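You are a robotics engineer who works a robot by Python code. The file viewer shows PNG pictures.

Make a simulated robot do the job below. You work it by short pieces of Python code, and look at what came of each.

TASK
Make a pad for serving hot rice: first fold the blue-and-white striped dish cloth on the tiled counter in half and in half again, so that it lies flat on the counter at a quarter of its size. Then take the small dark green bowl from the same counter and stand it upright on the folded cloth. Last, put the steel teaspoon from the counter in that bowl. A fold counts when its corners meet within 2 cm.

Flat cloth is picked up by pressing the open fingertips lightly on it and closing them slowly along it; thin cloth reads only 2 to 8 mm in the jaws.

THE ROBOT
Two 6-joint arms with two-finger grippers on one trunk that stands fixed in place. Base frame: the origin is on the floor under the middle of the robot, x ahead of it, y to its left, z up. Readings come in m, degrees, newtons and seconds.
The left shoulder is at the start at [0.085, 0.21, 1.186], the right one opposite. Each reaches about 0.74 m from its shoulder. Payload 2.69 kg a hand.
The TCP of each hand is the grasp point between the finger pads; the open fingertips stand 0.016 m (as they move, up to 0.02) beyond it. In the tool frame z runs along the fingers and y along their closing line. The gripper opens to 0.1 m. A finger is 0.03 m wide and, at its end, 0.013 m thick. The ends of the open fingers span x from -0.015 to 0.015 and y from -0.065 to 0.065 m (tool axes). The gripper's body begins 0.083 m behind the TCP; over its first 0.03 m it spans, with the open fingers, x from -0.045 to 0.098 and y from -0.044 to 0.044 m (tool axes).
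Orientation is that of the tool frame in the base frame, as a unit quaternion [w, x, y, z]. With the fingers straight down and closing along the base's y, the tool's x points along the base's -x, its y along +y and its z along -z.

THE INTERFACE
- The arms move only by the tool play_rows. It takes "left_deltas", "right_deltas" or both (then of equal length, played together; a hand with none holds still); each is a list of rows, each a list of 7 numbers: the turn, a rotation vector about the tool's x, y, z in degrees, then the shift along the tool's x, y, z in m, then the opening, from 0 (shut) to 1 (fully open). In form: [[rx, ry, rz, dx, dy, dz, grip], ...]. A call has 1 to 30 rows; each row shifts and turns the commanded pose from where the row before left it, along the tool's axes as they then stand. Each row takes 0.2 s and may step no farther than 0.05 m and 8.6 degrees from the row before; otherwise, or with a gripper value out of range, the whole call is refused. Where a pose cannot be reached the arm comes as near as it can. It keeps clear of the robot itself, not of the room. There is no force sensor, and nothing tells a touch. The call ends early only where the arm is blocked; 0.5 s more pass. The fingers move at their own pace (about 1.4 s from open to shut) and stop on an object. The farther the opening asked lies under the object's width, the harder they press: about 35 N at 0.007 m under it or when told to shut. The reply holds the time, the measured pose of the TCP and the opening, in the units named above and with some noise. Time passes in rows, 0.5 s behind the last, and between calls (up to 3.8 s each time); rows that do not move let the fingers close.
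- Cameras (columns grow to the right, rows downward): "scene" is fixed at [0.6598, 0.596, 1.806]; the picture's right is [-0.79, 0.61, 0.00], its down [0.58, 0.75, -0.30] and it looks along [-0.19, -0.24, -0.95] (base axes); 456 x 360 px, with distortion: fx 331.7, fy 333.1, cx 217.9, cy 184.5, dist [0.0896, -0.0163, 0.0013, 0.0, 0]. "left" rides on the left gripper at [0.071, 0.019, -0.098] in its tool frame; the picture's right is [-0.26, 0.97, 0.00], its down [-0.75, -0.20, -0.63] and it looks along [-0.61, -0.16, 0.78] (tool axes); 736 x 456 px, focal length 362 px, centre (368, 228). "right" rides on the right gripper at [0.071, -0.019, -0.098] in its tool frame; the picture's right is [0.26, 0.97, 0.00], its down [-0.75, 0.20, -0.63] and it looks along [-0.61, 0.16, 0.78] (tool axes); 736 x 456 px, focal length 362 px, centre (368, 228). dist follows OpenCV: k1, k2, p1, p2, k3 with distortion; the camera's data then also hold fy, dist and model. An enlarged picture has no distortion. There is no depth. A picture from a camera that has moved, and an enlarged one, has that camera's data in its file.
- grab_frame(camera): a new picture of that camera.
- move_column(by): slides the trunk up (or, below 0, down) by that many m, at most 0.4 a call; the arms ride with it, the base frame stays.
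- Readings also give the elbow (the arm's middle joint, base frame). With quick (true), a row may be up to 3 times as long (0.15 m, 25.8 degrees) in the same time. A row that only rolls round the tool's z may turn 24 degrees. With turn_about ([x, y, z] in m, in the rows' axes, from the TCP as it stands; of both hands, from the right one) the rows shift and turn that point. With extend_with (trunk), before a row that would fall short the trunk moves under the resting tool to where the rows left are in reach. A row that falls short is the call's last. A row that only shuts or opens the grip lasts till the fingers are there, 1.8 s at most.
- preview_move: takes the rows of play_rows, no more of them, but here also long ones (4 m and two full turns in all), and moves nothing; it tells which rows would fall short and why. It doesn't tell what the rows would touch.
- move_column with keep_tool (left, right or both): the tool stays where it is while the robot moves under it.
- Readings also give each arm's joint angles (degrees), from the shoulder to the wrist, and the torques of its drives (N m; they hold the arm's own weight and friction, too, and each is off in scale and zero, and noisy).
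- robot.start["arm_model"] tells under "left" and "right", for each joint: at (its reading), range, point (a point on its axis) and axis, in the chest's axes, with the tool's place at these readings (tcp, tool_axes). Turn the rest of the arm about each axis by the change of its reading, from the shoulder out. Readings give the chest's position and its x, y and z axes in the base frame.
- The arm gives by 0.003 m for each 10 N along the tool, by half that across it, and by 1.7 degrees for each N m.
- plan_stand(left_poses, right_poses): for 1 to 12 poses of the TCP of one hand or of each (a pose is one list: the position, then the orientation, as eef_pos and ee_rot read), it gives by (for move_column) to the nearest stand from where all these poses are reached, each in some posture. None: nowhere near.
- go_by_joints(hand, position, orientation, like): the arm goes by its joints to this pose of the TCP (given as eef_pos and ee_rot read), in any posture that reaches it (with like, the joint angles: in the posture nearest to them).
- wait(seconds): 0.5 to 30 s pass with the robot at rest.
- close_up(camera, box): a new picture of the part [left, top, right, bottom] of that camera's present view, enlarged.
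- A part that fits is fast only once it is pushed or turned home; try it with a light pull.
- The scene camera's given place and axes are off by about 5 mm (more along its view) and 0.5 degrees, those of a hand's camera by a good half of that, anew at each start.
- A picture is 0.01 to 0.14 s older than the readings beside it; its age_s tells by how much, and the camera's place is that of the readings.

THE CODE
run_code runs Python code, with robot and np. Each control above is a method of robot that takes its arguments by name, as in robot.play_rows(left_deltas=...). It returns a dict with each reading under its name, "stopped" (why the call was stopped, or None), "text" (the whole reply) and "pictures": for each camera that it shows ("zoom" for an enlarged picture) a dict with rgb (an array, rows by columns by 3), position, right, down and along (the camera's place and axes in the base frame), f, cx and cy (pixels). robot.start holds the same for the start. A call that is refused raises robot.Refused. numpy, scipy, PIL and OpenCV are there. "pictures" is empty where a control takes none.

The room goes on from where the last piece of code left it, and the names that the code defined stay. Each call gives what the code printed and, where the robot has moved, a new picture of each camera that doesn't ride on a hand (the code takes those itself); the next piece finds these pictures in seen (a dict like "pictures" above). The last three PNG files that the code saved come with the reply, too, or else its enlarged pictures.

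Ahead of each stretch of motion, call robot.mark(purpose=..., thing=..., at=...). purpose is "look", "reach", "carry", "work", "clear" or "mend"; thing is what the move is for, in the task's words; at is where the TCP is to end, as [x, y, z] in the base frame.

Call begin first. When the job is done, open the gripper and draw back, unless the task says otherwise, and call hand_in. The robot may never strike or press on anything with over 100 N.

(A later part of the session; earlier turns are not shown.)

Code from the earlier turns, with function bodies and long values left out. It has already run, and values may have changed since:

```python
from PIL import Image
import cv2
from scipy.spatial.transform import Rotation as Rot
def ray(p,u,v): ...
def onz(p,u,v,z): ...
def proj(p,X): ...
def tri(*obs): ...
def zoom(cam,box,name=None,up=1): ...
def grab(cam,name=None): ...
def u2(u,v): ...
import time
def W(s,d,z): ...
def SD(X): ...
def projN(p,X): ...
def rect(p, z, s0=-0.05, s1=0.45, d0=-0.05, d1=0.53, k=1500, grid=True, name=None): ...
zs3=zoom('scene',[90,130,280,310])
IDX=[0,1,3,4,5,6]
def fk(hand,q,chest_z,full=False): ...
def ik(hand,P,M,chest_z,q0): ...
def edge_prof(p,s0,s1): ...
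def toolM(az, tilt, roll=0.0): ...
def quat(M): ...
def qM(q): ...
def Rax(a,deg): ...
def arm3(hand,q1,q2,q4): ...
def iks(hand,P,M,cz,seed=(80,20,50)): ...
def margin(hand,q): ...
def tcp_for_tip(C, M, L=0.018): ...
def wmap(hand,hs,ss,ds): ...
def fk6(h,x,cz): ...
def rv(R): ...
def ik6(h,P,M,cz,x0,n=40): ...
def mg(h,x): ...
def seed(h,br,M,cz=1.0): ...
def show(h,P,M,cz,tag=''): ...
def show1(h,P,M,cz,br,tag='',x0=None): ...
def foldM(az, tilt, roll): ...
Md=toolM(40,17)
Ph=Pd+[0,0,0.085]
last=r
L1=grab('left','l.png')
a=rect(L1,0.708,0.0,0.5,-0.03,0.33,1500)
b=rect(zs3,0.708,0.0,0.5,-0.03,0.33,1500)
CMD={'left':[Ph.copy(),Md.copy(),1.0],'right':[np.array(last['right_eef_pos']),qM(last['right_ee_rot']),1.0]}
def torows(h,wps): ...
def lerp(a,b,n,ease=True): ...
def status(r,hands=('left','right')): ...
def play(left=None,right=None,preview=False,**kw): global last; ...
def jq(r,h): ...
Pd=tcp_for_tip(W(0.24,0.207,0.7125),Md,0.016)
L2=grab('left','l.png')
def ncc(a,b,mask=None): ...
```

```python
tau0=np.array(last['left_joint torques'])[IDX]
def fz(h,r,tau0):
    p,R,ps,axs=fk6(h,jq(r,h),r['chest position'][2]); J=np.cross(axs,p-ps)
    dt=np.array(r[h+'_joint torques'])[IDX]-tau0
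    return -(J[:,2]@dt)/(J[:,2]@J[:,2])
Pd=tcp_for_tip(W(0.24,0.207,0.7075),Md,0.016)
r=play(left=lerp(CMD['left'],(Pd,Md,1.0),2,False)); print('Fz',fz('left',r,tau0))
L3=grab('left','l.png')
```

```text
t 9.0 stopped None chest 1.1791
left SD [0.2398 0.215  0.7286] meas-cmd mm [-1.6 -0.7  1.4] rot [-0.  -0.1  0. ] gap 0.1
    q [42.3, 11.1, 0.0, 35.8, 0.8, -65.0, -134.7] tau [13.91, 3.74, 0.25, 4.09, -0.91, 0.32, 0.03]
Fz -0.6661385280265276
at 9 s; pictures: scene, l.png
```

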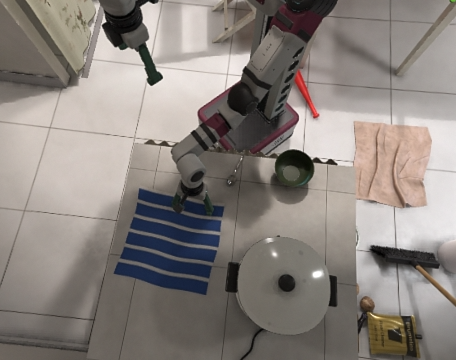

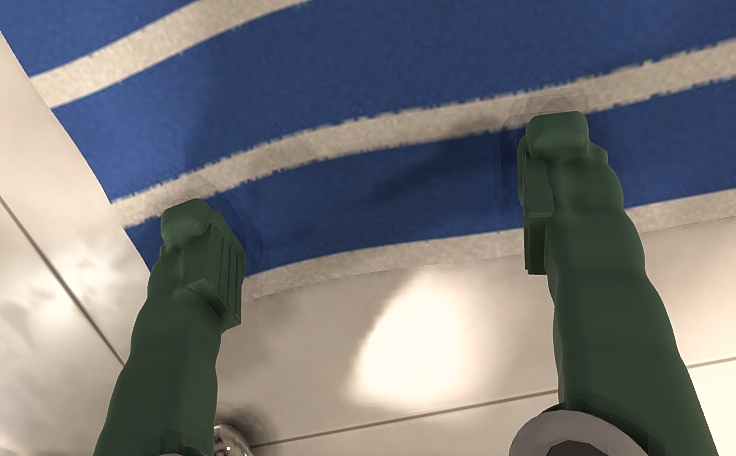

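```python
Pd=tcp_for_tip(W(0.24,0.207,0.7045),Md,0.016)
r=play(left=lerp(CMD['left'],(Pd,Md,1.0),1,False)); print('Fz',fz('left',r,tau0))
L4=grab('left','l.png'); print(L2['position'],L3['position'],L4['position'])
```

```text
t 9.6 stopped None chest 1.1791
left SD [0.2395 0.2176 0.7233] meas-cmd mm [ 0.4  0.9 -0.9] rot [-0.  -0.1  0. ] gap 0.1
    q [43.3, 11.0, 0.0, 32.9, 0.8, -63.1, -134.6] tau [13.39, 3.44, 0.33, 4.52, -0.96, 0.21, 0.05]
Fz -0.10033742240690392
[0.6134 0.3437 0.8467] [0.6125 0.3439 0.8426] [0.6139 0.3438 0.8381]
at 10 s; pictures: scene, l.png
```

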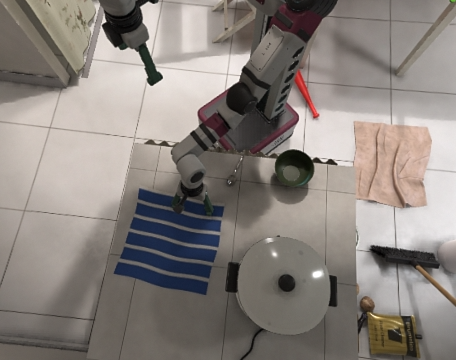

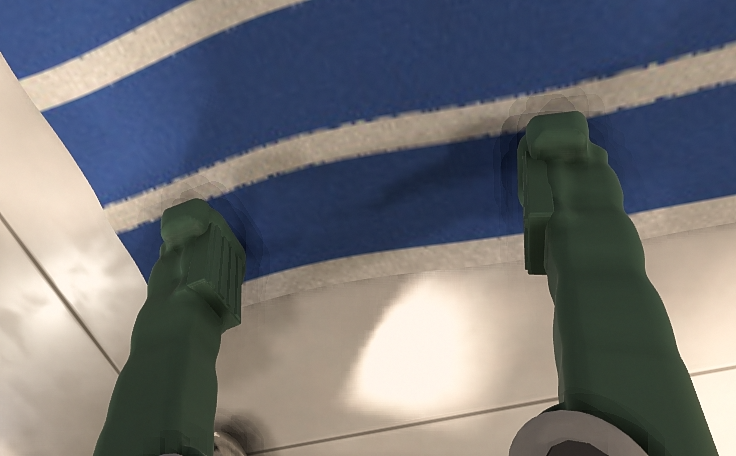

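```python
for box in ((0.2,0.27,0.175,0.26),(0.27,0.35,0.24,0.29),(0.2,0.3,0.08,0.115)):
    zz=np.arange(0.695,0.718,0.0005)
    for Lx in (L2,L3,L4):
        sc=[ncc(rect(L1,z,*box,k=3000,grid=False),rect(Lx,z,*box,k=3000,grid=False)) for z in zz]
        print(box,zz[np.argmax(sc)].round(4),np.max(sc).round(3))
Pm=np.array(last['left_eef_pos']); Mm=qM(last['left_ee_rot'])
def intool(p,u,v,y):
    o,d=ray(p,u,v); o=Mm.T@(o-Pm); d=Mm.T@d; return o+d*(y-o[1])/d[1]
print(intool(L4,557,113,0.057),intool(L4,185,203,-0.057),intool(L4,245,252,-0.05),intool(L4,241,322,-0.05),intool(L4,214,290,-0.05),intool(L4,211,224,-0.05))
zoom('scene',[160,170,236,230],'a.png',2)
zoom('right',[440,110,563,186],'b.png')
```

```text
(0.2, 0.27, 0.175, 0.26) 0.707 0.946
(0.2, 0.27, 0.175, 0.26) 0.705 0.909
(0.2, 0.27, 0.175, 0.26) 0.7005 0.861
(0.27, 0.35, 0.24, 0.29) 0.7065 0.98
(0.27, 0.35, 0.24, 0.29) 0.707 0.905
(0.27, 0.35, 0.24, 0.29) 0.7045 0.827
(0.2, 0.3, 0.08, 0.115) 0.706 0.921
(0.2, 0.3, 0.08, 0.115) 0.7065 0.892
(0.2, 0.3, 0.08, 0.115) 0.7035 0.854
[ 0.0256  0.057  -0.0089] [ 0.0199 -0.057   0.0009] [-0.0078 -0.05    0.004 ] [-0.0188 -0.05   -0.0206] [-0.0008 -0.05   -0.0211] [ 0.0125 -0.05   -0.0035]
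at 10 s; pictures: a.png, b.png
```

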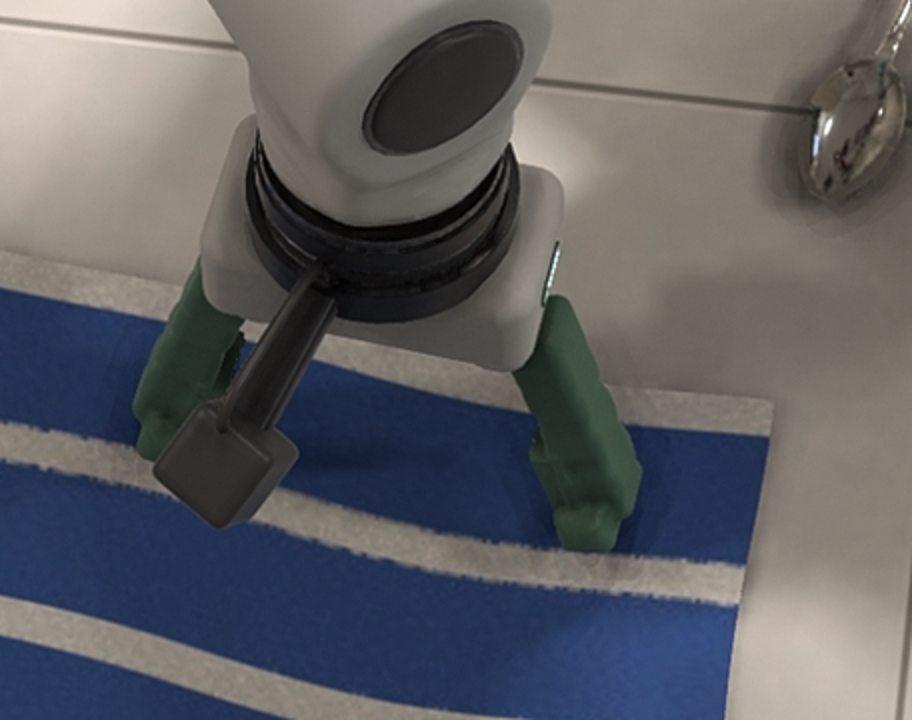

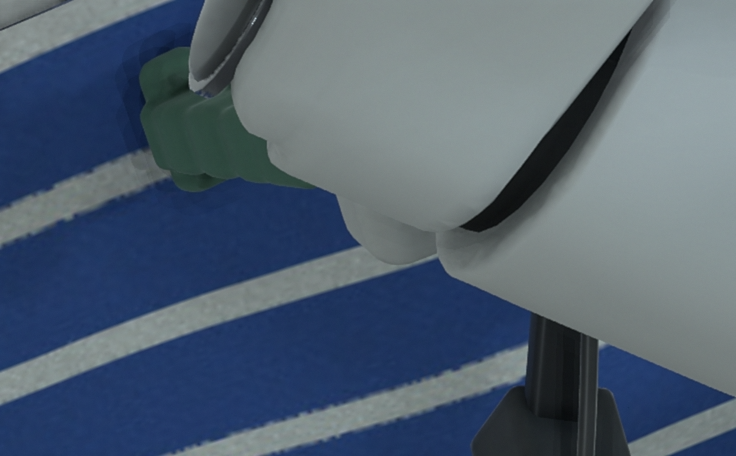

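```python
Pd=tcp_for_tip(W(0.24,0.207,0.701),Md,0.016)
r=play(left=lerp(CMD['left'],(Pd,Md,1.0),1,False)); print('Fz',fz('left',r,tau0))
L5=grab('left','l.png'); print(L5['position'])
```

```text
t 10.2 stopped None chest 1.1791
left SD [0.2386 0.2168 0.7214] meas-cmd mm [ 0.5 -0.3  0.7] rot [-0.  -0.1  0. ] gap 0.1
    q [43.7, 10.9, 0.0, 31.4, 0.7, -61.9, -134.5] tau [13.24, 3.41, 0.32, 4.32, -1.0, 0.25, 0.05]
Fz 0.26240760233206367
[0.6135 0.3434 0.8364]
at 10 s; pictures: scene, l.png
```

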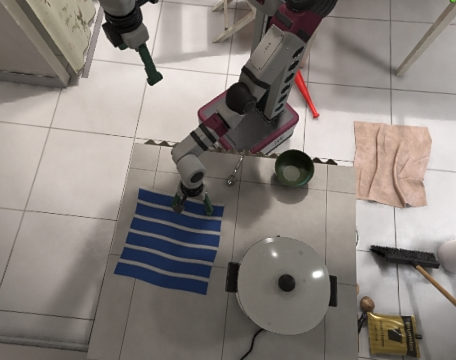

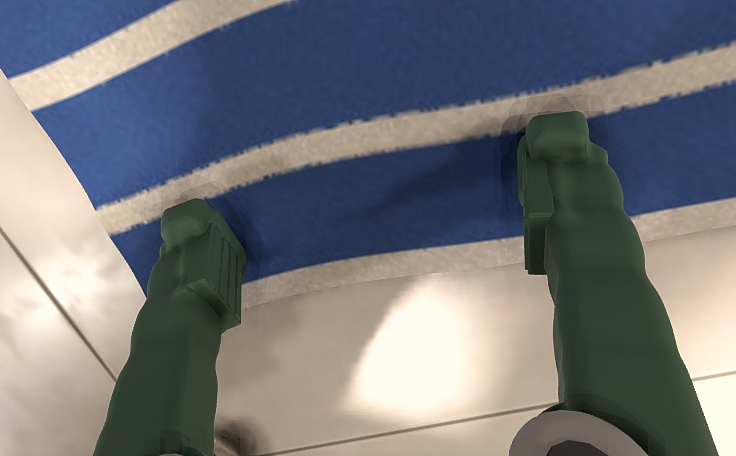

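```python
from scipy.optimize import minimize
def fitz(pa,pb,box,z0=0.705,k=2500):
    def prep(im):
        im=im.astype(float); c=np.log((im[...,0]+5)/(im[...,2]+5)); return c
    def f(x):
        a=prep(rect(pa,x[0],*box,k=k,grid=False))
        p2=dict(pb); p2['position']=pb['position']+np.array([x[1],x[2],0])
        b=prep(rect(p2,x[0],*box,k=k,grid=False))
        a=cv2.GaussianBlur(a,(0,0),2);b=cv2.GaussianBlur(b,(0,0),2)
        a-=a.mean();b-=b.mean()
        return -(a*b).sum()/np.sqrt((a*a).sum()*(b*b).sum())
    r=minimize(f,[z0,0,0],method='Nelder-Mead',options=dict(initial_simplex=[[z0,0,0],[z0-.003,0,0],[z0,.002,0],[z0,0,.002]],xatol=5e-5,fatol=1e-6))
    return r.x,r.fun
for Lx in (L2,L3,L4,L5): print(fitz(L1,Lx,(0.17,0.35,0.238,0.295)),fitz(L1,Lx,(0.205,0.275,0.17,0.295)))
a=rect(L1,0.703,0.1,0.4,0.08,0.32,2500); b=rect(L5,0.703,0.1,0.4,0.08,0.32,2500)
Image.fromarray(np.hstack([a,b])).save('r.png')
```

```text
(array([ 0.7029,  0.0012, -0.001 ]), np.float64(-0.9599919888598828)) (array([ 0.7056,  0.0009, -0.0008]), np.float64(-0.9919260973113454))
(array([ 0.7048,  0.0007, -0.0012]), np.float64(-0.9414410532149854)) (array([ 0.7049,  0.0045, -0.0059]), np.float64(-0.9863021920289125))
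(array([ 0.703 ,  0.0003, -0.0013]), np.float64(-0.9427810659050562)) (array([ 0.7035,  0.0032, -0.005 ]), np.float64(-0.9864411752289173))
(array([ 0.7056,  0.0009, -0.0022]), np.float64(-0.9359994570745732)) (array([ 0.7062,  0.0049, -0.0072]), np.float64(-0.9838788215766566))
at 10 s; pictures: r.png
```

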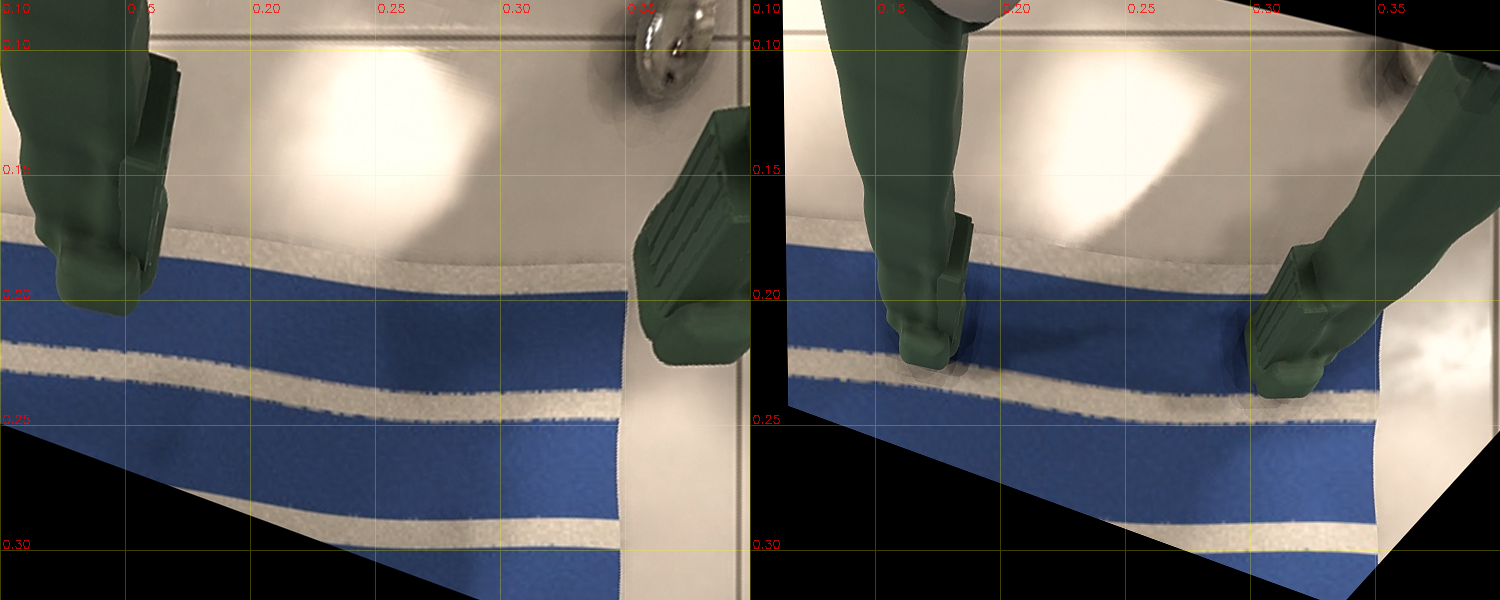

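```python
Pd=tcp_for_tip(W(0.24,0.207,0.698),Md,0.016)
r=play(left=lerp(CMD['left'],(Pd,Md,1.0),1,False)); print('Fz',fz('left',r,tau0))
L6=grab('left','l.png'); print(L6['position'])
```

```text
t 10.8 stopped None chest 1.1786
left SD [0.2399 0.2165 0.7197] meas-cmd mm [-0.6  0.4  2. ] rot [0.  0.  0.1] gap 0.1
    q [44.5, 10.8, 0.0, 29.1, 0.7, -60.5, -134.4] tau [12.9, 2.95, 0.27, 3.26, -0.56, 0.24, 0.05]
Fz 1.9120860734396523
[0.6122 0.3435 0.8353]
at 11 s; pictures: scene, l.png
```

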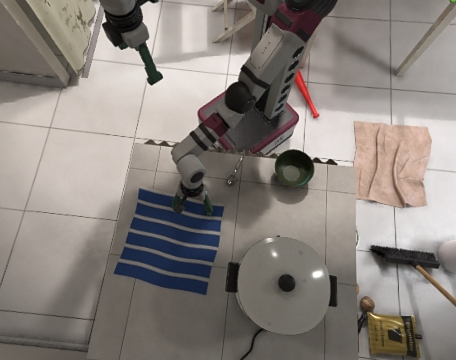

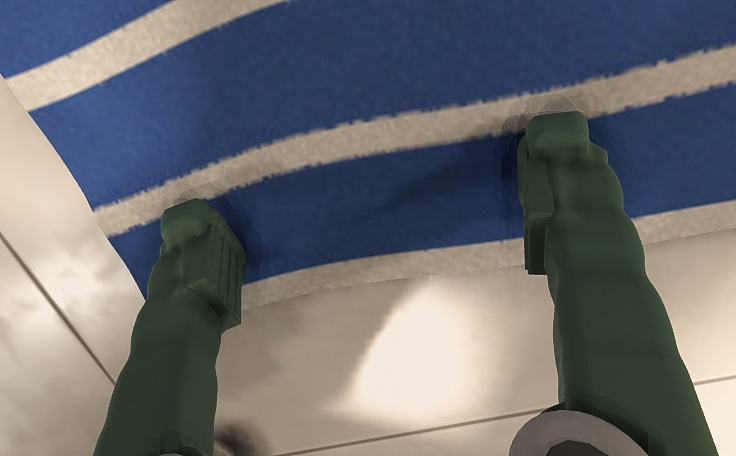

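```python
def dragpose(t,z=0.6965):
    M=toolM(40+18*t,17); return (tcp_for_tip(W(0.24+(0.205-0.24)*t,0.207+(0.067-0.207)*t,z),M,0.016),M,1.0)
ts=[0.0,0.04,0.11,0.19,0.27,0.33]
full=[dragpose(t) for t in ts+list(np.linspace(0.42,1,7))]
play(left=full,preview=True)
robot.mark(purpose='work',thing='blue-and-white striped dish cloth',at=[float(v) for v in dragpose(1)[0]])
r=play(left=[dragpose(t) for t in ts])
L7=grab('left','l.png'); z=zoom('scene',[90,130,280,310]); rect(z,0.701,name='r.png')
```

```text
every row is in reach
t 12.3 stopped None chest 1.1786
left SD [0.2281 0.1703 0.7201] meas-cmd mm [ 0.2 -0.5  3.9] rot [ 0.1  0.3 -0. ] gap 0.1
    q [35.7, 4.8, 0.0, 47.5, -7.3, -71.6, -124.5] tau [9.6, 0.75, 0.33, 2.78, -0.09, -0.02, 0.04]
at 12 s; pictures: scene, l.png, r.png
```

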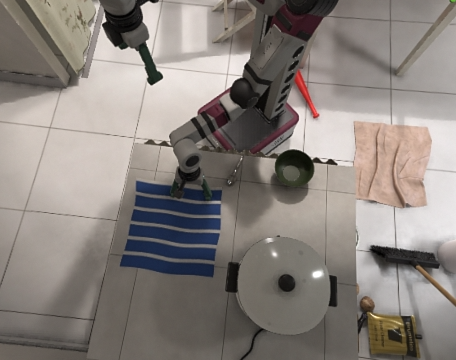

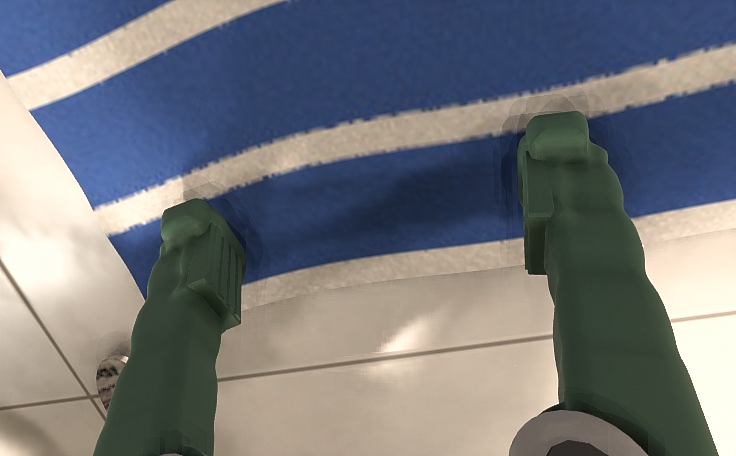

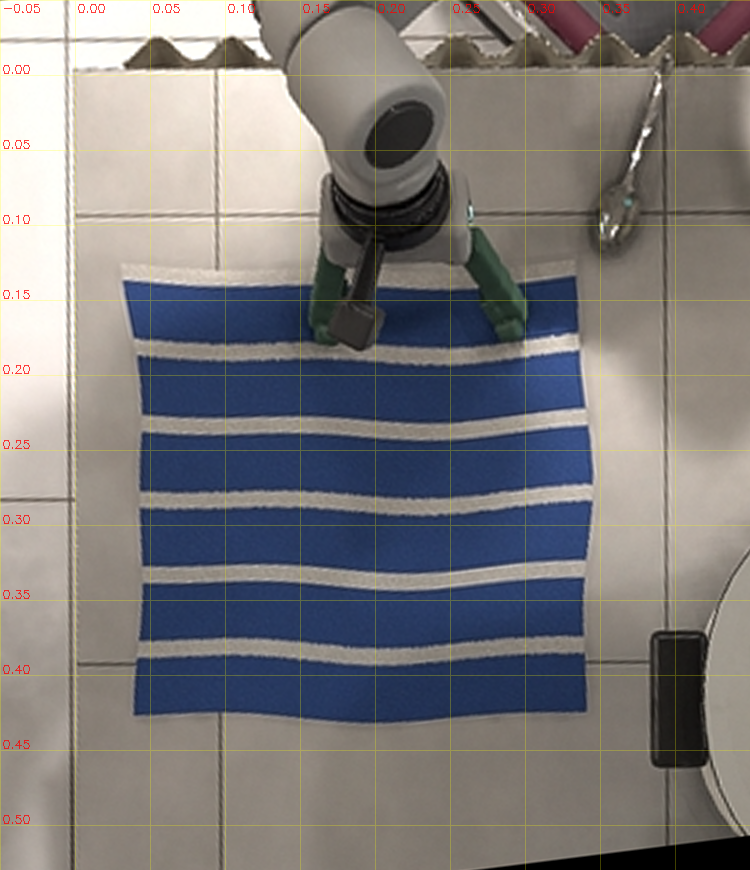

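```python
r=play(left=[dragpose(t) for t in (0.39,0.48,0.58,0.68,0.78,0.87,0.95,1.0)])
L8=grab('left','l.png'); z=zoom('scene',[100,125,290,275]); Sd=z; rect(z,0.701,d1=0.43,name='r.png')
```

```text
t 14.3 stopped None chest 1.1786
left SD [0.2064 0.078  0.7188] meas-cmd mm [1.7 0.6 2.6] rot [0.  0.3 0.2] gap 0.1
    q [27.3, -8.5, 0.0, 61.4, -22.1, -81.7, -108.9] tau [8.85, -2.03, 0.25, 2.82, -0.14, 0.08, 0.07]
at 14 s; pictures: scene, l.png, r.png
```

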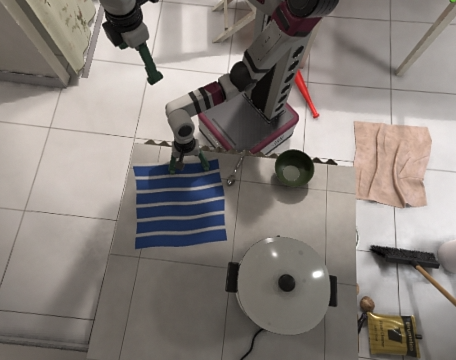

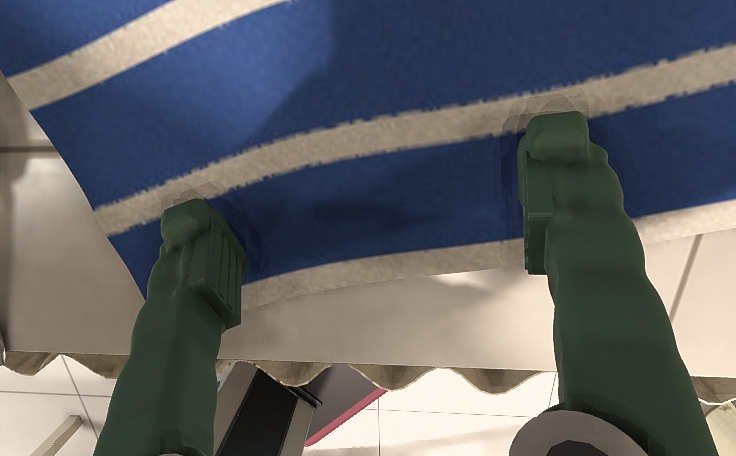

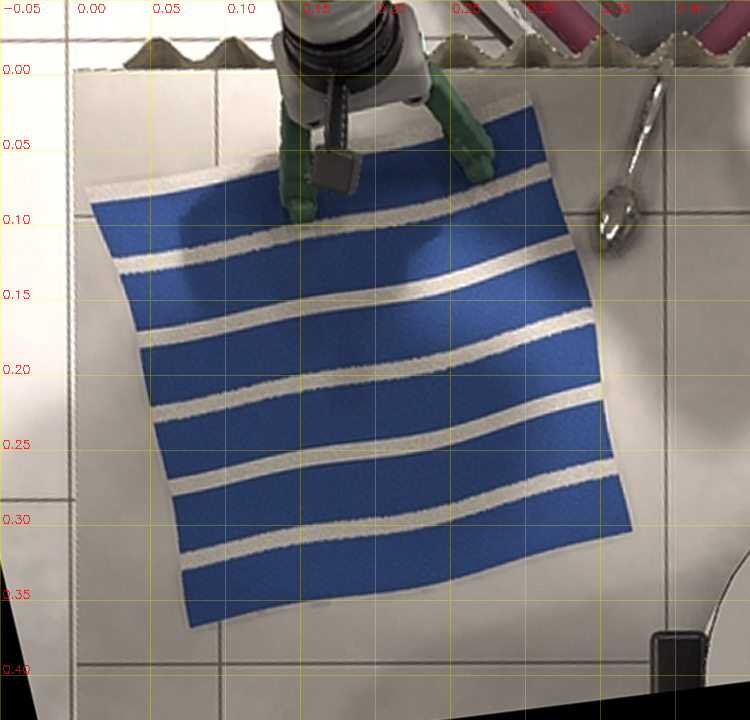

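```python
def skel(h,x,cz):
    p,R,ps,axs=fk6(h,x,cz)
    w=ps[4]; a5=axs[3]; e=ps[3]+a5*((w-ps[3])@a5)
    return dict(sh=ps[1],el=ps[2],f0=ps[3],f1=e,w=w,fl=p-0.15*R[:,2],body=p-0.098*R[:,2],tcp=p,R=R,cam=p+R@np.array([0.075,0.019*(1 if h=='left' else -1),-0.103]),axs=axs)
z=zoom('scene',[140,20,330,170]); im=cv2.resize(z['rgb'],None,fx=3,fy=3,interpolation=cv2.INTER_CUBIC)
K=skel('left',jq(last,'left'),1.1786)
def draw(im,z,K,sc):
    for n in ('sh','el','f0','f1','w','fl','body','tcp','cam'):
        u=(proj(z,K[n])+.5)*sc; dist=(K[n]-z['position'])@z['along']
        cv2.circle(im,tuple(int(v) for v in u),3,(255,255,0),-1); cv2.circle(im,tuple(int(v) for v in u),int(0.04*z['f']*sc/dist),(0,255,0),1); cv2.putText(im,n,tuple(int(v) for v in u+5),0,0.6,(255,0,0),2)
draw(im,z,K,3); Image.fromarray(im).save('a.png')
Rr=grab('right'); im=cv2.resize(Rr['rgb'],None,fx=2,fy=2); draw(im,Rr,K,2); Image.fromarray(im).save('b.png')
print({k:SD(v) for k,v in K.items() if k not in ('R','axs')})
```

```text
Traceback (most recent call last):
  File "code26", line 12, in <module>
    Rr=grab('right'); im=cv2.resize(Rr['rgb'],None,fx=2,fy=2); draw(im,Rr,K,2); Image.fromarray(im).save('b.png')
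                                                               ~~~~^^^^^^^^^^^
  File "code26", line 10, in draw
    cv2.circle(im,tuple(int(v) for v in u),3,(255,255,0),-1); cv2.circle(im,tuple(int(v) for v in u),int(0.04*z['f']*sc/dist),(0,255,0),1); cv2.putText(im,n,tuple(int(v) for v in u+5),0,0.6,(255,0,0),2)
                                                              ~~~~~~~~~~^^^^^^^^^^^^^^^^^^^^^^^^^^^^^^^^^^^^^^^^^^^^^^^^^^^^^^^^^^^^^^^^^^
cv2.error: OpenCV(4.12.0) /io/opencv/modules/imgproc/src/drawing.cpp:1912: error: (-215:Assertion failed) radius >= 0 && thickness <= MAX_THICKNESS && 0 <= shift && shift <= XY_SHIFT in function 'circle'
at 14 s; pictures: a.png
```

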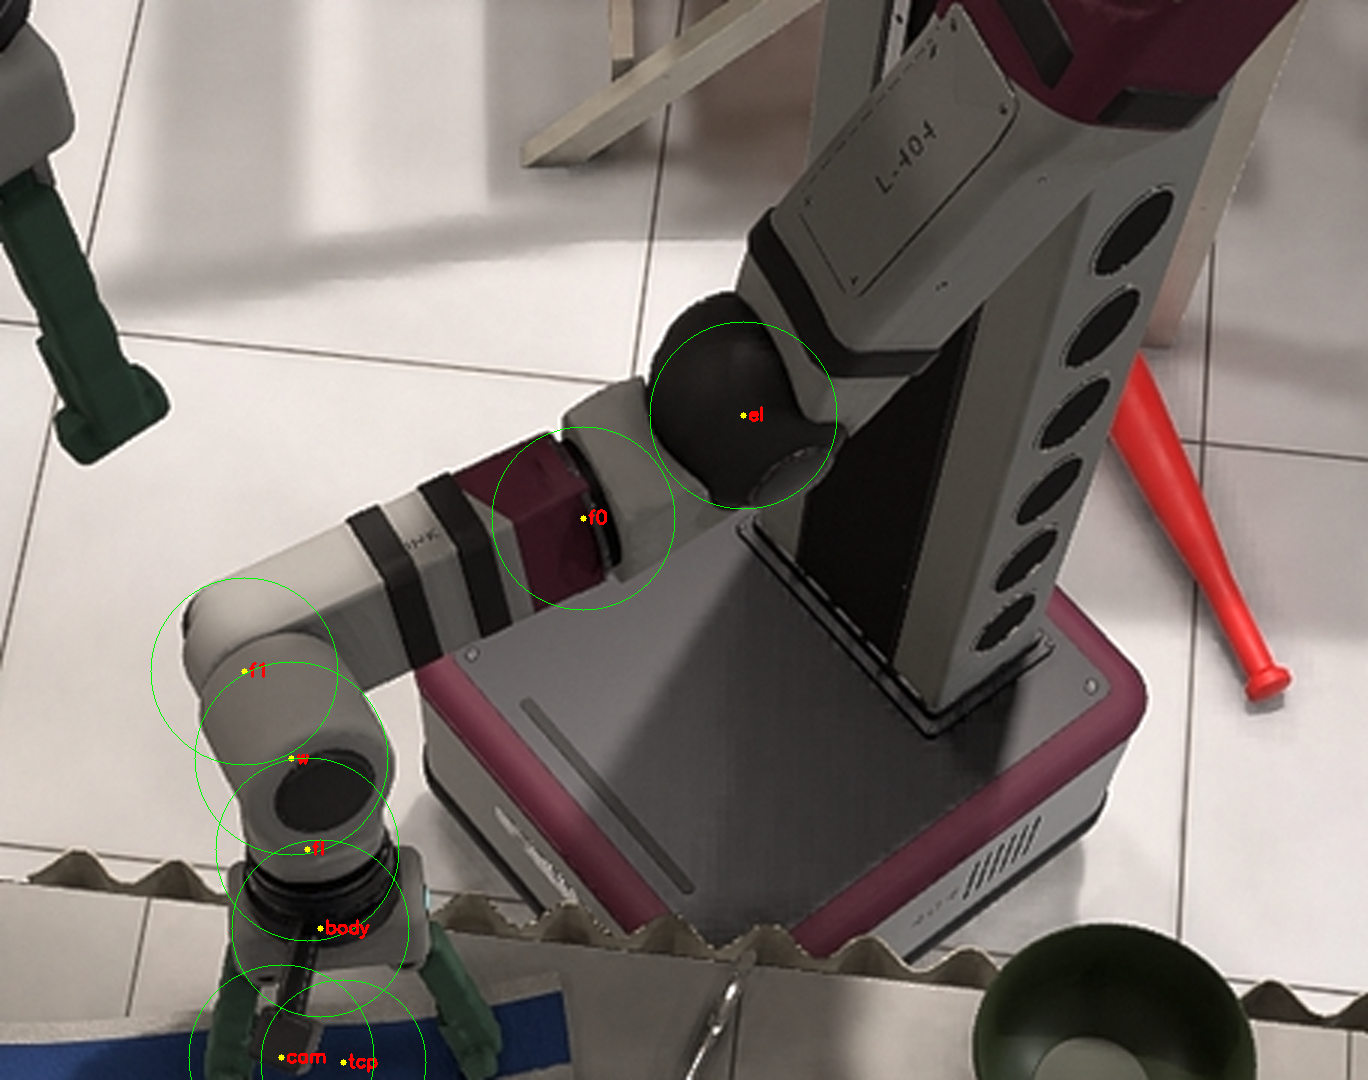

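```python
def caps(h,x,cz,gap=0.0):
    K=skel(h,x,cz); R=K['R']; p=K['tcp']
    C={'up':(K['sh'],K['el'],0.055),'el':(K['el'],K['f0'],0.05),'fore':(K['f0'],K['f1'],0.043),'wr':(K['f1'],K['w'],0.04),'hand':(K['w'],K['body'],0.04),
       'body':(p+R@[0,-0.025,-0.1],p+R@[0,0.025,-0.1],0.036),'cam':(p+R@[0.03,0,-0.125],K['cam'],0.022)}
    for sg in (1,-1): C['f%d'%sg]=(p+R@[0,sg*0.03,-0.08],p+R@[0,sg*(gap/2+0.007),0.003],0.016)
    return C
def segd(a,b,c,d):
    t=np.linspace(0,1,12)[:,None]; A=a+(b-a)*t; v=d-c; u=np.clip((A-c)@v/(v@v),0,1)[:,None]
    return np.linalg.norm(A-(c+u*v),axis=1).min()
def clear(xl,xr,cz,gap=0.0):
    A=caps('left',xl,cz,gap);B=caps('right',xr,cz,gap)
    return min((round(segd(a[0],a[1],b[0],b[1])-a[2]-b[2],3),i,j) for i,a in A.items() for j,b in B.items())
def dirs(az): a=np.array([np.cos(np.radians(az)),np.sin(np.radians(az)),0]); return a,np.array([-a[1],a[0],0])
for az,ms,md in ((58,0.150,0.05),(70,0.125,0.055),(80,0.10,0.055)):
  a,nl=dirs(az); M0=W(ms,md,0.70)
  for cz in (0.84,0.88):
    for tr in (20,28,38):
      for tl,inb in ((22,0.265),(30,0.275)):
        Mr=toolM(az,tr); Ml=toolM(az,tl)
        xr,er,_=ik6('right',tcp_for_tip(M0+0.015*a,Mr),Mr,cz,seed('right',1,Mr),80); xl,el,ps=ik6('left',tcp_for_tip(M0+inb*a,Ml),Ml,cz,seed('left',-1,Ml),80)
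        print(az,cz,tr,tl,'err %.3f %.3f'%(er,el),'mg %.0f %.0f'%(mg('right',xr),mg('left',xl)),'q4 %.0f %.0f'%(xr[2],xl[2]),'elz %.2f'%ps[2][2],'%.3f %s %s'%clear(xl,xr,cz,0.07))
```

```text
58 0.84 20 22 err 0.000 0.018 mg 7 21 q4 31 24 elz 0.85 -0.012 fore cam
58 0.84 20 30 err 0.000 0.034 mg 7 2 q4 31 4 elz 0.90 -0.013 fore cam
58 0.84 28 22 err 0.000 0.018 mg 5 21 q4 52 24 elz 0.85 0.001 fore cam
58 0.84 28 30 err 0.000 0.034 mg 5 2 q4 52 4 elz 0.90 -0.006 fore cam
58 0.84 38 22 err 0.000 0.018 mg 4 21 q4 68 24 elz 0.85 0.022 fore cam
58 0.84 38 30 err 0.000 0.034 mg 4 2 q4 68 4 elz 0.90 0.009 fore cam
58 0.88 20 22 err 0.000 0.015 mg 4 22 q4 34 24 elz 0.87 -0.008 fore cam
58 0.88 20 30 err 0.000 0.000 mg 4 11 q4 34 13 elz 0.88 -0.022 fore cam
58 0.88 28 22 err 0.000 0.015 mg 1 22 q4 54 24 elz 0.87 0.004 fore cam
58 0.88 28 30 err 0.000 0.000 mg 1 11 q4 54 13 elz 0.88 -0.009 fore cam
58 0.88 38 22 err 0.000 0.015 mg 1 22 q4 69 24 elz 0.87 0.024 fore cam
58 0.88 38 30 err 0.000 0.000 mg 1 11 q4 69 13 elz 0.88 0.011 fore cam
70 0.84 20 22 err 0.079 0.001 mg 2 8 q4 4 10 elz 0.88 -0.015 fore cam
70 0.84 20 30 err 0.079 0.000 mg 2 18 q4 4 31 elz 0.83 -0.001 fore cam
70 0.84 28 22 err 0.000 0.001 mg 15 8 q4 39 10 elz 0.88 0.022 fore cam
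70 0.84 28 30 err 0.000 0.000 mg 15 18 q4 39 31 elz 0.83 0.010 fore cam
70 0.84 38 22 err 0.000 0.001 mg 15 8 q4 55 10 elz 0.88 0.043 fore cam
70 0.84 38 30 err 0.000 0.000 mg 15 18 q4 55 31 elz 0.83 0.034 fore cam
70 0.88 20 22 err 0.000 0.000 mg 11 18 q4 13 20 elz 0.88 0.009 fore cam
70 0.88 20 30 err 0.000 0.000 mg 11 21 q4 13 33 elz 0.84 -0.008 fore cam
70 0.88 28 22 err 0.000 0.000 mg 12 18 q4 41 20 elz 0.88 0.024 fore cam
70 0.88 28 30 err 0.000 0.000 mg 12 21 q4 41 33 elz 0.84 0.010 fore cam
70 0.88 38 22 err 0.000 0.000 mg 13 18 q4 56 20 elz 0.88 0.046 fore cam
70 0.88 38 30 err 0.000 0.000 mg 13 21 q4 56 33 elz 0.84 0.035 fore cam
80 0.84 20 22 err 0.048 0.000 mg 2 5 q4 4 39 elz 0.82 0.011 fore cam
80 0.84 20 30 err 0.048 0.000 mg 2 7 q4 4 43 elz 0.80 0.003 fore cam
80 0.84 28 22 err 0.000 0.000 mg 19 5 q4 23 39 elz 0.82 0.038 fore cam
80 0.84 28 30 err 0.000 0.000 mg 19 7 q4 23 43 elz 0.80 0.023 fore cam
80 0.84 38 22 err 0.000 0.000 mg 20 5 q4 41 39 elz 0.82 0.063 fore cam
80 0.84 38 30 err 0.000 0.000 mg 20 7 q4 41 43 elz 0.80 0.049 fore cam
80 0.88 20 22 err 0.010 0.000 mg 2 8 q4 4 41 elz 0.83 0.027 fore cam
80 0.88 20 30 err 0.010 0.000 mg 2 10 q4 4 44 elz 0.81 0.010 fore cam
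80 0.88 28 22 err 0.000 0.000 mg 17 8 q4 25 41 elz 0.83 0.039 fore cam
80 0.88 28 30 err 0.000 0.000 mg 17 10 q4 25 44 elz 0.81 0.023 fore cam
80 0.88 38 22 err 0.000 0.000 mg 18 8 q4 41 41 elz 0.83 0.064 fore cam
80 0.88 38 30 err 0.000 0.000 mg 18 10 q4 41 44 elz 0.81 0.049 fore cam
at 14 s; pictures: none, as the robot has not moved
```

```python
def handM(az,tilt,roll,flip=False):
    M=foldM(az,tilt,roll); return M@np.diag([-1,-1,1]) if flip else M
def pair(az,M0,cz,tr,tl,off,hh,rr,rl,xs,inl=0.27,flip=False,gap=0.0,tr0=None,tl0=None):
    a,nl=dirs(az)
    Pr=tcp_for_tip(M0+0.015*a,toolM(az,tr0 or tr))+off*nl+[0,0,hh]; Pl=tcp_for_tip(M0+inl*a,toolM(az,tl0 or tl))+off*nl+[0,0,hh]
    Mr=handM(az,tr,rr,flip); Ml=handM(az,tl,rl)
    xr,er,_=ik6('right',Pr,Mr,cz,seed('right',1,Mr) if xs is None else xs[1],25); xl,el,ps=ik6('left',Pl,Ml,cz,seed('left',-1,Ml) if xs is None else xs[0],25)
    return xl,xr,el,er,ps[2][2]
def best(az,M0,cz,tr,tl,off,hh,flip,gap=0.0,fixed=False):
    out=[]
    for rr in ([0] if fixed else (-10,0,10,20,30,40)):
        for rl in ([0] if fixed else (-20,-10,0,10,20)):
            xl,xr,el,er,ez=pair(az,M0,cz,tr,tl,off,hh,rr,rl,None,flip=flip)
            if el>1e-3 or er>1e-3: continue
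            m=min(mg('left',xl),mg('right',xr)); c=clear(xl,xr,cz,gap)
            out.append((round(min(m/200,c[0],ez-0.78),3),rr,rl,round(m),float(c[0]),c[1]+'-'+c[2]))
    return max(out) if out else None
t0=time.time()
for az,ms,md in ((58,0.15,0.05),(70,0.137,0.06),(78,0.115,0.06)):
  M0=W(ms,md,0.70)
  for flip,tr in ((False,40),(True,30)):
    for cz in (0.88,0.93):
      tl=27 if az>60 else 33
      print(az,flip,tr,cz,'pinch',best(az,M0,cz,tr,tl,0,0,flip,0.06,True),'\n      top',best(az,M0,cz,tr,tl,0.09,0.125,flip),'up',best(az,M0,cz,tr,tl,0.0,0.125,flip),'\n      lowL',best(az,M0,cz,tr,tl,0.12,0.01,flip),'lowR',best(az,M0,cz,tr,tl,-0.04,0.01,flip))
print(time.time()-t0)
```

```text
58 False 40 0.88 pinch (np.float64(0.006), 0, 0, 1, 0.01, 'fore-cam') 
      top (np.float64(0.007), 40, -20, 1, 0.075, 'fore-f-1') up (np.float64(0.075), 40, -20, 16, 0.075, 'el-f-1') 
      lowL (np.float64(-0.004), 40, 20, 0, 0.008, 'el-f-1') lowR (np.float64(0.071), 40, -10, 15, 0.071, 'fore-cam')
58 False 40 0.93 pinch (np.float64(-0.009), 0, 0, -2, 0.009, 'fore-cam') 
      top (np.float64(0.03), 40, -20, 6, 0.08, 'fore-f-1') up (np.float64(0.08), 40, -20, 19, 0.08, 'fore-f-1') 
      lowL (np.float64(-0.006), 40, 20, -1, 0.018, 'el-f-1') lowR (np.float64(0.058), 30, -10, 12, 0.058, 'fore-cam')
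58 True 30 0.88 pinch (np.float64(0.005), 0, 0, 1, 0.025, 'el-body') 
      top (np.float64(-0.017), 0, 20, -3, -0.012, 'el-f1') up (np.float64(0.043), 20, -10, 9, 0.056, 'fore-body') 
      lowL (np.float64(-0.011), 20, 20, -2, 0.003, 'el-f1') lowR (np.float64(0.06), 20, -10, 13, 0.06, 'fore-body')
58 True 30 0.93 pinch (np.float64(-0.014), 0, 0, -3, 0.03, 'el-body') 
      top (np.float64(-0.01), 0, 20, -2, -0.006, 'el-f1') up (np.float64(0.061), 30, -10, 12, 0.065, 'fore-f1') 
      lowL (np.float64(0.01), 40, 20, 2, 0.014, 'el-f1') lowR (np.float64(0.056), 10, -20, 15, 0.065, 'fore-body')
70 False 40 0.88 pinch (np.float64(0.042), 0, 0, 12, 0.042, 'fore-cam') 
      top (np.float64(-0.033), 40, 20, -7, 0.033, 'el-f-1') up (np.float64(0.045), 20, -10, 9, 0.069, 'fore-cam') 
      lowL (np.float64(-0.04), 40, -10, -6, 0.092, 'fore-cam') lowR (np.float64(0.06), 10, -10, 19, 0.06, 'fore-cam')
70 False 40 0.93 pinch (np.float64(0.042), 0, 0, 10, 0.042, 'fore-cam') 
      top (np.float64(-0.02), 40, -20, -4, 0.108, 'fore-cam') up (np.float64(0.057), 20, 0, 17, 0.057, 'fore-cam') 
      lowL (np.float64(-0.016), 40, 0, -3, 0.08, 'fore-cam') lowR (np.float64(0.061), 10, -10, 17, 0.061, 'fore-cam')
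70 True 30 0.88 pinch (np.float64(0.057), 0, 0, 11, 0.064, 'el-body') 
      top (np.float64(-0.033), 40, 20, -7, 0.031, 'el-f1') up (np.float64(0.045), 0, -10, 9, 0.074, 'fore-body') 
      lowL (np.float64(-0.04), 40, -10, -6, 0.104, 'fore-f1') lowR (np.float64(0.072), 0, -10, 14, 0.078, 'fore-body')
70 True 30 0.93 pinch (np.float64(0.042), 0, 0, 8, 0.069, 'el-body') 
      top (np.float64(-0.02), 40, -20, -4, 0.113, 'fore-f1') up (np.float64(0.066), 10, 0, 14, 0.066, 'el-body') 
      lowL (np.float64(-0.016), 40, 0, -3, 0.085, 'el-f1') lowR (np.float64(0.058), 0, -10, 12, 0.081, 'fore-body')
78 False 40 0.88 pinch (np.float64(0.041), 0, 0, 11, 0.055, 'fore-cam') 
      top (np.float64(-0.082), 40, 20, -16, 0.052, 'el-f-1') up (np.float64(0.045), 10, 0, 9, 0.056, 'fore-cam') 
      lowL (np.float64(-0.062), 40, -20, -8, 0.114, 'fore-cam') lowR (np.float64(0.059), 0, -10, 16, 0.06, 'fore-cam')
78 False 40 0.93 pinch (np.float64(0.055), 0, 0, 15, 0.055, 'fore-cam') 
      top (np.float64(-0.064), 40, -20, -13, 0.111, 'fore-cam') up (np.float64(0.034), 10, 0, 7, 0.059, 'fore-cam') 
      lowL (np.float64(-0.035), 40, -10, -7, 0.094, 'fore-cam') lowR (np.float64(0.056), -10, -10, 16, 0.056, 'fore-cam')
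78 True 30 0.88 pinch (np.float64(0.041), 0, 0, 11, 0.082, 'fore-body') 
      top (np.float64(-0.082), 30, 20, -16, 0.05, 'el-f1') up (np.float64(0.045), -10, 0, 9, 0.068, 'el-body') 
      lowL (np.float64(-0.062), 40, -20, -8, 0.118, 'fore-body') lowR (np.float64(0.059), -10, -10, 15, 0.086, 'fore-body')
78 True 30 0.93 pinch (np.float64(0.066), 0, 0, 14, 0.084, 'fore-body') 
      top (np.float64(-0.064), 30, -20, -13, 0.109, 'fore-body') up (np.float64(0.034), 0, 0, 7, 0.078, 'fore-body') 
      lowL (np.float64(-0.035), 40, -10, -7, 0.108, 'fore-body') lowR (np.float64(0.068), -10, -10, 14, 0.089, 'fore-body')
30.77916646003723
at 14 s; pictures: none, as the robot has not moved
```

```python
az=70; M0=W(0.137,0.06,0.70)
for cz in (0.91,0.95):
  for off,hh in ((0,0),(0.0,0.06),(0.04,0.125),(0.055,0.125),(0.0,0.08),(-0.06,0.01),(-0.10,0.015)):
    o=[]
    for dt in (0,8):
        o.append(best(az,M0,cz,40+dt,27+dt,off,hh,False,0.06 if hh==0 else 0,hh==0))
    print(cz,off,hh,[None if v is None else (float(v[0]),)+v[1:] for v in o])
```

```text
0.91 0 0 [(0.042, 0, 0, 11, 0.042, 'fore-cam'), (0.044, 0, 0, 11, 0.044, 'fore-cam')]
0.91 0.0 0.06 [(0.065, 20, -10, 13, 0.071, 'fore-cam'), (0.072, 40, 0, 16, 0.072, 'fore-cam')]
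0.91 0.04 0.125 [(0.031, 40, 10, 6, 0.064, 'el-f-1'), (0.042, 40, 20, 11, 0.042, 'el-f-1')]
0.91 0.055 0.125 [(-0.002, 40, 10, 0, 0.056, 'el-f-1'), (0.014, 40, 20, 3, 0.029, 'el-f-1')]
0.91 0.0 0.08 [(0.058, 20, 0, 17, 0.058, 'fore-cam'), (0.071, 40, 0, 14, 0.072, 'fore-cam')]
0.91 -0.06 0.01 [(0.063, 0, -20, 18, 0.063, 'fore-cam'), (0.046, 10, -20, 20, 0.065, 'fore-cam')]
0.91 -0.1 0.015 [None, None]
0.95 0 0 [(0.042, 0, 0, 10, 0.042, 'fore-cam'), (0.043, 0, 0, 10, 0.043, 'fore-cam')]
0.95 0.0 0.06 [(0.071, 20, -10, 16, 0.071, 'fore-cam'), (0.064, 30, 0, 17, 0.064, 'fore-cam')]
0.95 0.04 0.125 [(0.031, 40, 10, 6, 0.066, 'fore-cam'), (0.046, 40, 20, 10, 0.046, 'el-f-1')]
0.95 0.055 0.125 [(0.051, 40, 20, 11, 0.051, 'fore-cam'), (0.02, 40, 20, 4, 0.035, 'el-f-1')]
0.95 0.0 0.08 [(0.071, 20, -10, 15, 0.071, 'fore-cam'), (0.072, 40, 0, 16, 0.072, 'fore-cam')]
0.95 -0.06 0.01 [(0.063, 0, -20, 17, 0.063, 'fore-cam'), (0.065, 10, -20, 13, 0.065, 'fore-cam')]
0.95 -0.1 0.015 [None, None]
at 14 s; pictures: none, as the robot has not moved
```

```python
def dp2(t,z=0.6965):
    M=toolM(58+12*t,17); return (tcp_for_tip(W(0.205+(0.188-0.205)*t,0.067+(0.067-0.067)*t,z),M,0.016),M,1.0)
wp=[dp2(t) for t in (0.08,0.24,0.42,0.6,0.78,0.92,1.0)]
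pr=play(left=wp,preview=True)
if 'every row' in pr['text']:
    robot.mark(purpose='work',thing='blue-and-white striped dish cloth',at=[float(v) for v in wp[-1][0]])
    r=play(left=wp)
    L9=grab('left','l.png'); Sd=zoom('scene',[100,125,290,275]); rect(Sd,0.701,d1=0.43,name='r.png')
```

```text
every row is in reach
t 16.0 stopped None chest 1.1786
left SD [0.1927 0.0766 0.72  ] meas-cmd mm [0.2 1.  3.8] rot [-0.   0.3  0.2] gap 0.1
    q [33.4, -8.7, 0.0, 51.5, -22.1, -82.0, -93.5] tau [10.37, -1.05, 0.2, 3.25, -0.44, 0.31, 0.11]
at 16 s; pictures: scene, l.png, r.png
```

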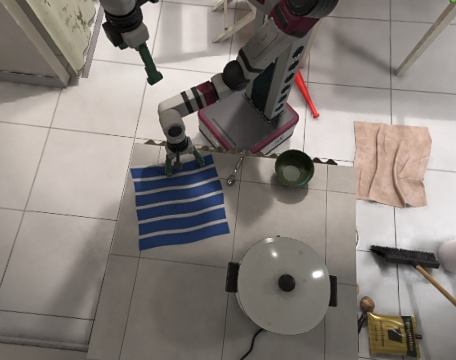

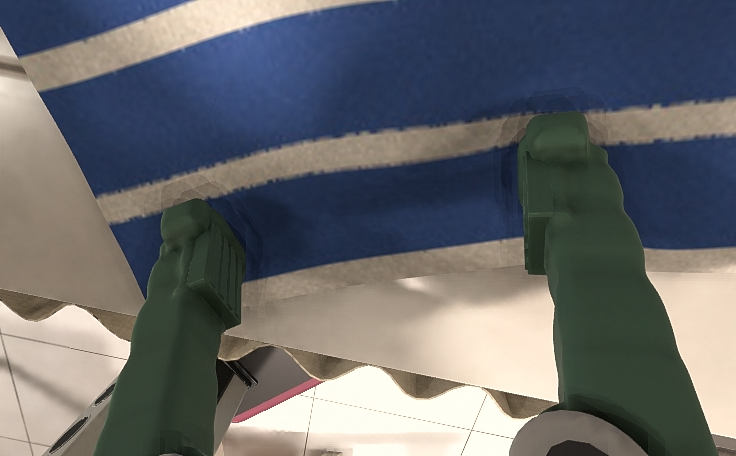

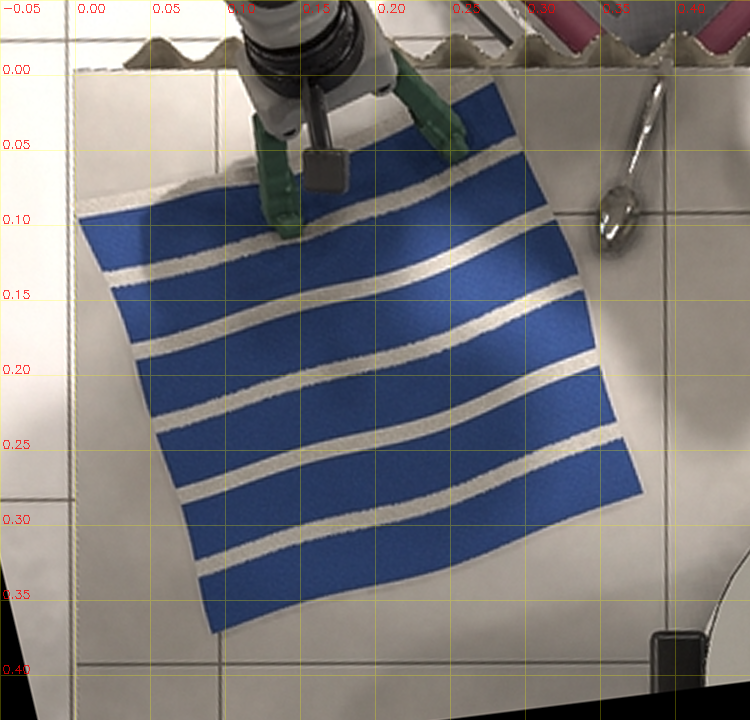

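```python
zoom('scene',[125,145,205,208],'a.png',2)
Rr=grab('right','b.png')
rect(L9,0.704,0.0,0.35,-0.03,0.2,2500,name='c.png')
```

```text
at 16 s; pictures: a.png, b.png, c.png
```

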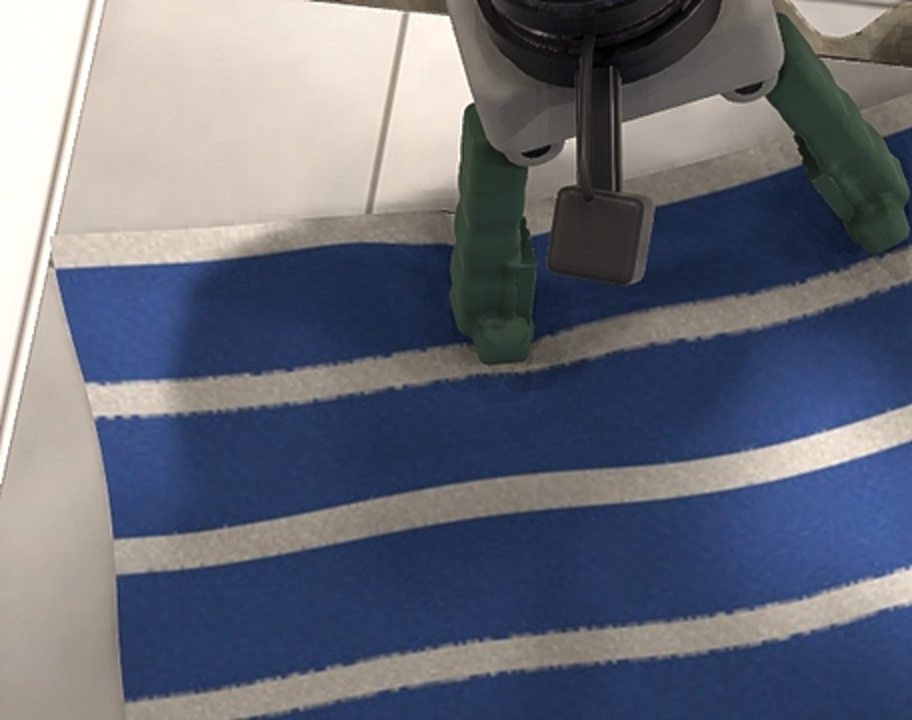

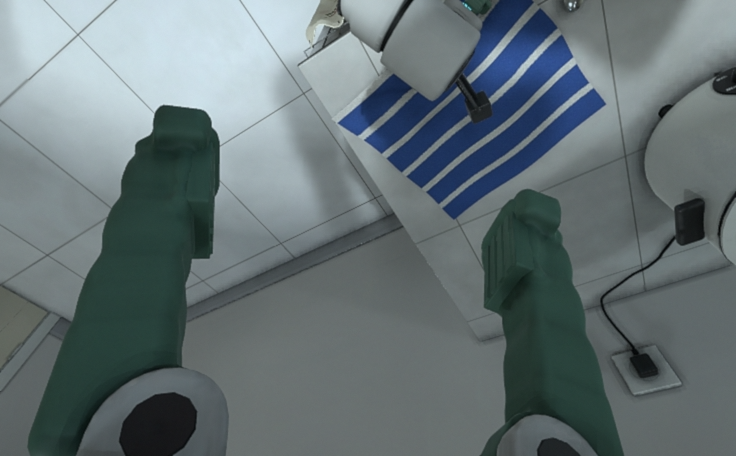

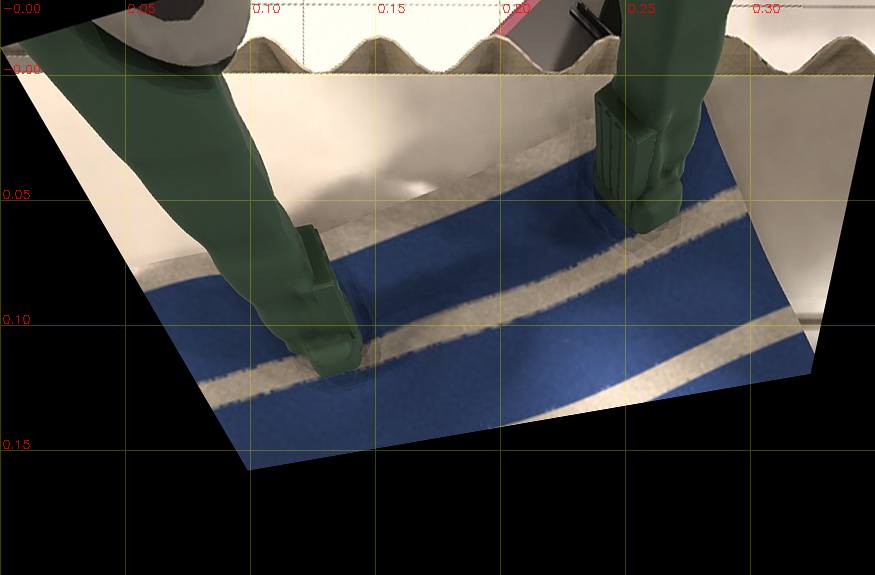

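```python
az=63; a,nl=dirs(az); M0=W(0.139,0.061,0.70)
for cz in (0.88,0.92):
  for azr,tr in ((63,42),(68,42),(68,47),(72,42)):
    for tl,inl in ((27,0.26),(30,0.26),(33,0.27)):
        Mr=toolM(azr,tr); Ml=toolM(az,tl)
        xr,er,_=ik6('right',tcp_for_tip(M0+0.012*a,Mr),Mr,cz,seed('right',1,Mr),80); xl,el,ps=ik6('left',tcp_for_tip(M0+inl*a,Ml),Ml,cz,seed('left',-1,Ml),80)
        print(cz,azr,tr,tl,inl,'err %.3f %.3f'%(er,el),'mg %.0f %.0f'%(mg('right',xr),mg('left',xl)),'q4 %.0f %.0f'%(xr[2],xl[2]),'elz %.2f'%ps[2][2],'%.3f %s %s'%clear(xl,xr,cz,0.06))
```

```text
0.88 63 42 27 0.26 err 0.000 0.001 mg 9 8 q4 65 10 elz 0.89 0.027 fore cam
0.88 63 42 30 0.26 err 0.000 0.000 mg 9 24 q4 65 26 elz 0.85 0.022 fore cam
0.88 63 42 33 0.27 err 0.000 0.000 mg 9 23 q4 65 25 elz 0.85 0.023 fore cam
0.88 68 42 27 0.26 err 0.000 0.001 mg 11 8 q4 61 10 elz 0.89 0.029 fore cam
0.88 68 42 30 0.26 err 0.000 0.000 mg 11 24 q4 61 26 elz 0.85 0.024 fore cam
0.88 68 42 33 0.27 err 0.000 0.000 mg 11 23 q4 61 25 elz 0.85 0.025 fore cam
0.88 68 47 27 0.26 err 0.000 0.001 mg 11 8 q4 66 10 elz 0.89 0.041 fore cam
0.88 68 47 30 0.26 err 0.000 0.000 mg 11 24 q4 66 26 elz 0.85 0.036 fore cam
0.88 68 47 33 0.27 err 0.000 0.000 mg 11 23 q4 66 25 elz 0.85 0.037 fore cam
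0.88 72 42 27 0.26 err 0.000 0.001 mg 12 8 q4 58 10 elz 0.89 0.031 fore cam
0.88 72 42 30 0.26 err 0.000 0.000 mg 12 24 q4 58 26 elz 0.85 0.026 fore cam
0.88 72 42 33 0.27 err 0.000 0.000 mg 12 23 q4 58 25 elz 0.85 0.026 fore cam
0.92 63 42 27 0.26 err 0.000 0.005 mg 6 21 q4 64 23 elz 0.88 0.030 fore cam
0.92 63 42 30 0.26 err 0.000 0.000 mg 6 22 q4 64 24 elz 0.88 0.023 fore cam
0.92 63 42 33 0.27 err 0.000 0.000 mg 6 20 q4 64 22 elz 0.88 0.022 fore cam
0.92 68 42 27 0.26 err 0.000 0.005 mg 10 21 q4 60 23 elz 0.88 0.032 fore cam
0.92 68 42 30 0.26 err 0.000 0.000 mg 10 22 q4 60 24 elz 0.88 0.025 fore cam
0.92 68 42 33 0.27 err 0.000 0.000 mg 10 20 q4 60 22 elz 0.88 0.024 fore cam
0.92 68 47 27 0.26 err 0.000 0.005 mg 10 21 q4 64 23 elz 0.88 0.044 fore cam
0.92 68 47 30 0.26 err 0.000 0.000 mg 10 22 q4 64 24 elz 0.88 0.037 fore cam
0.92 68 47 33 0.27 err 0.000 0.000 mg 10 20 q4 64 22 elz 0.88 0.036 fore cam
0.92 72 42 27 0.26 err 0.000 0.005 mg 11 21 q4 56 23 elz 0.88 0.033 fore cam
0.92 72 42 30 0.26 err 0.000 0.000 mg 11 22 q4 56 24 elz 0.88 0.026 fore cam
0.92 72 42 33 0.27 err 0.000 0.000 mg 11 20 q4 56 22 elz 0.88 0.026 fore cam
at 16 s; pictures: none, as the robot has not moved
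```

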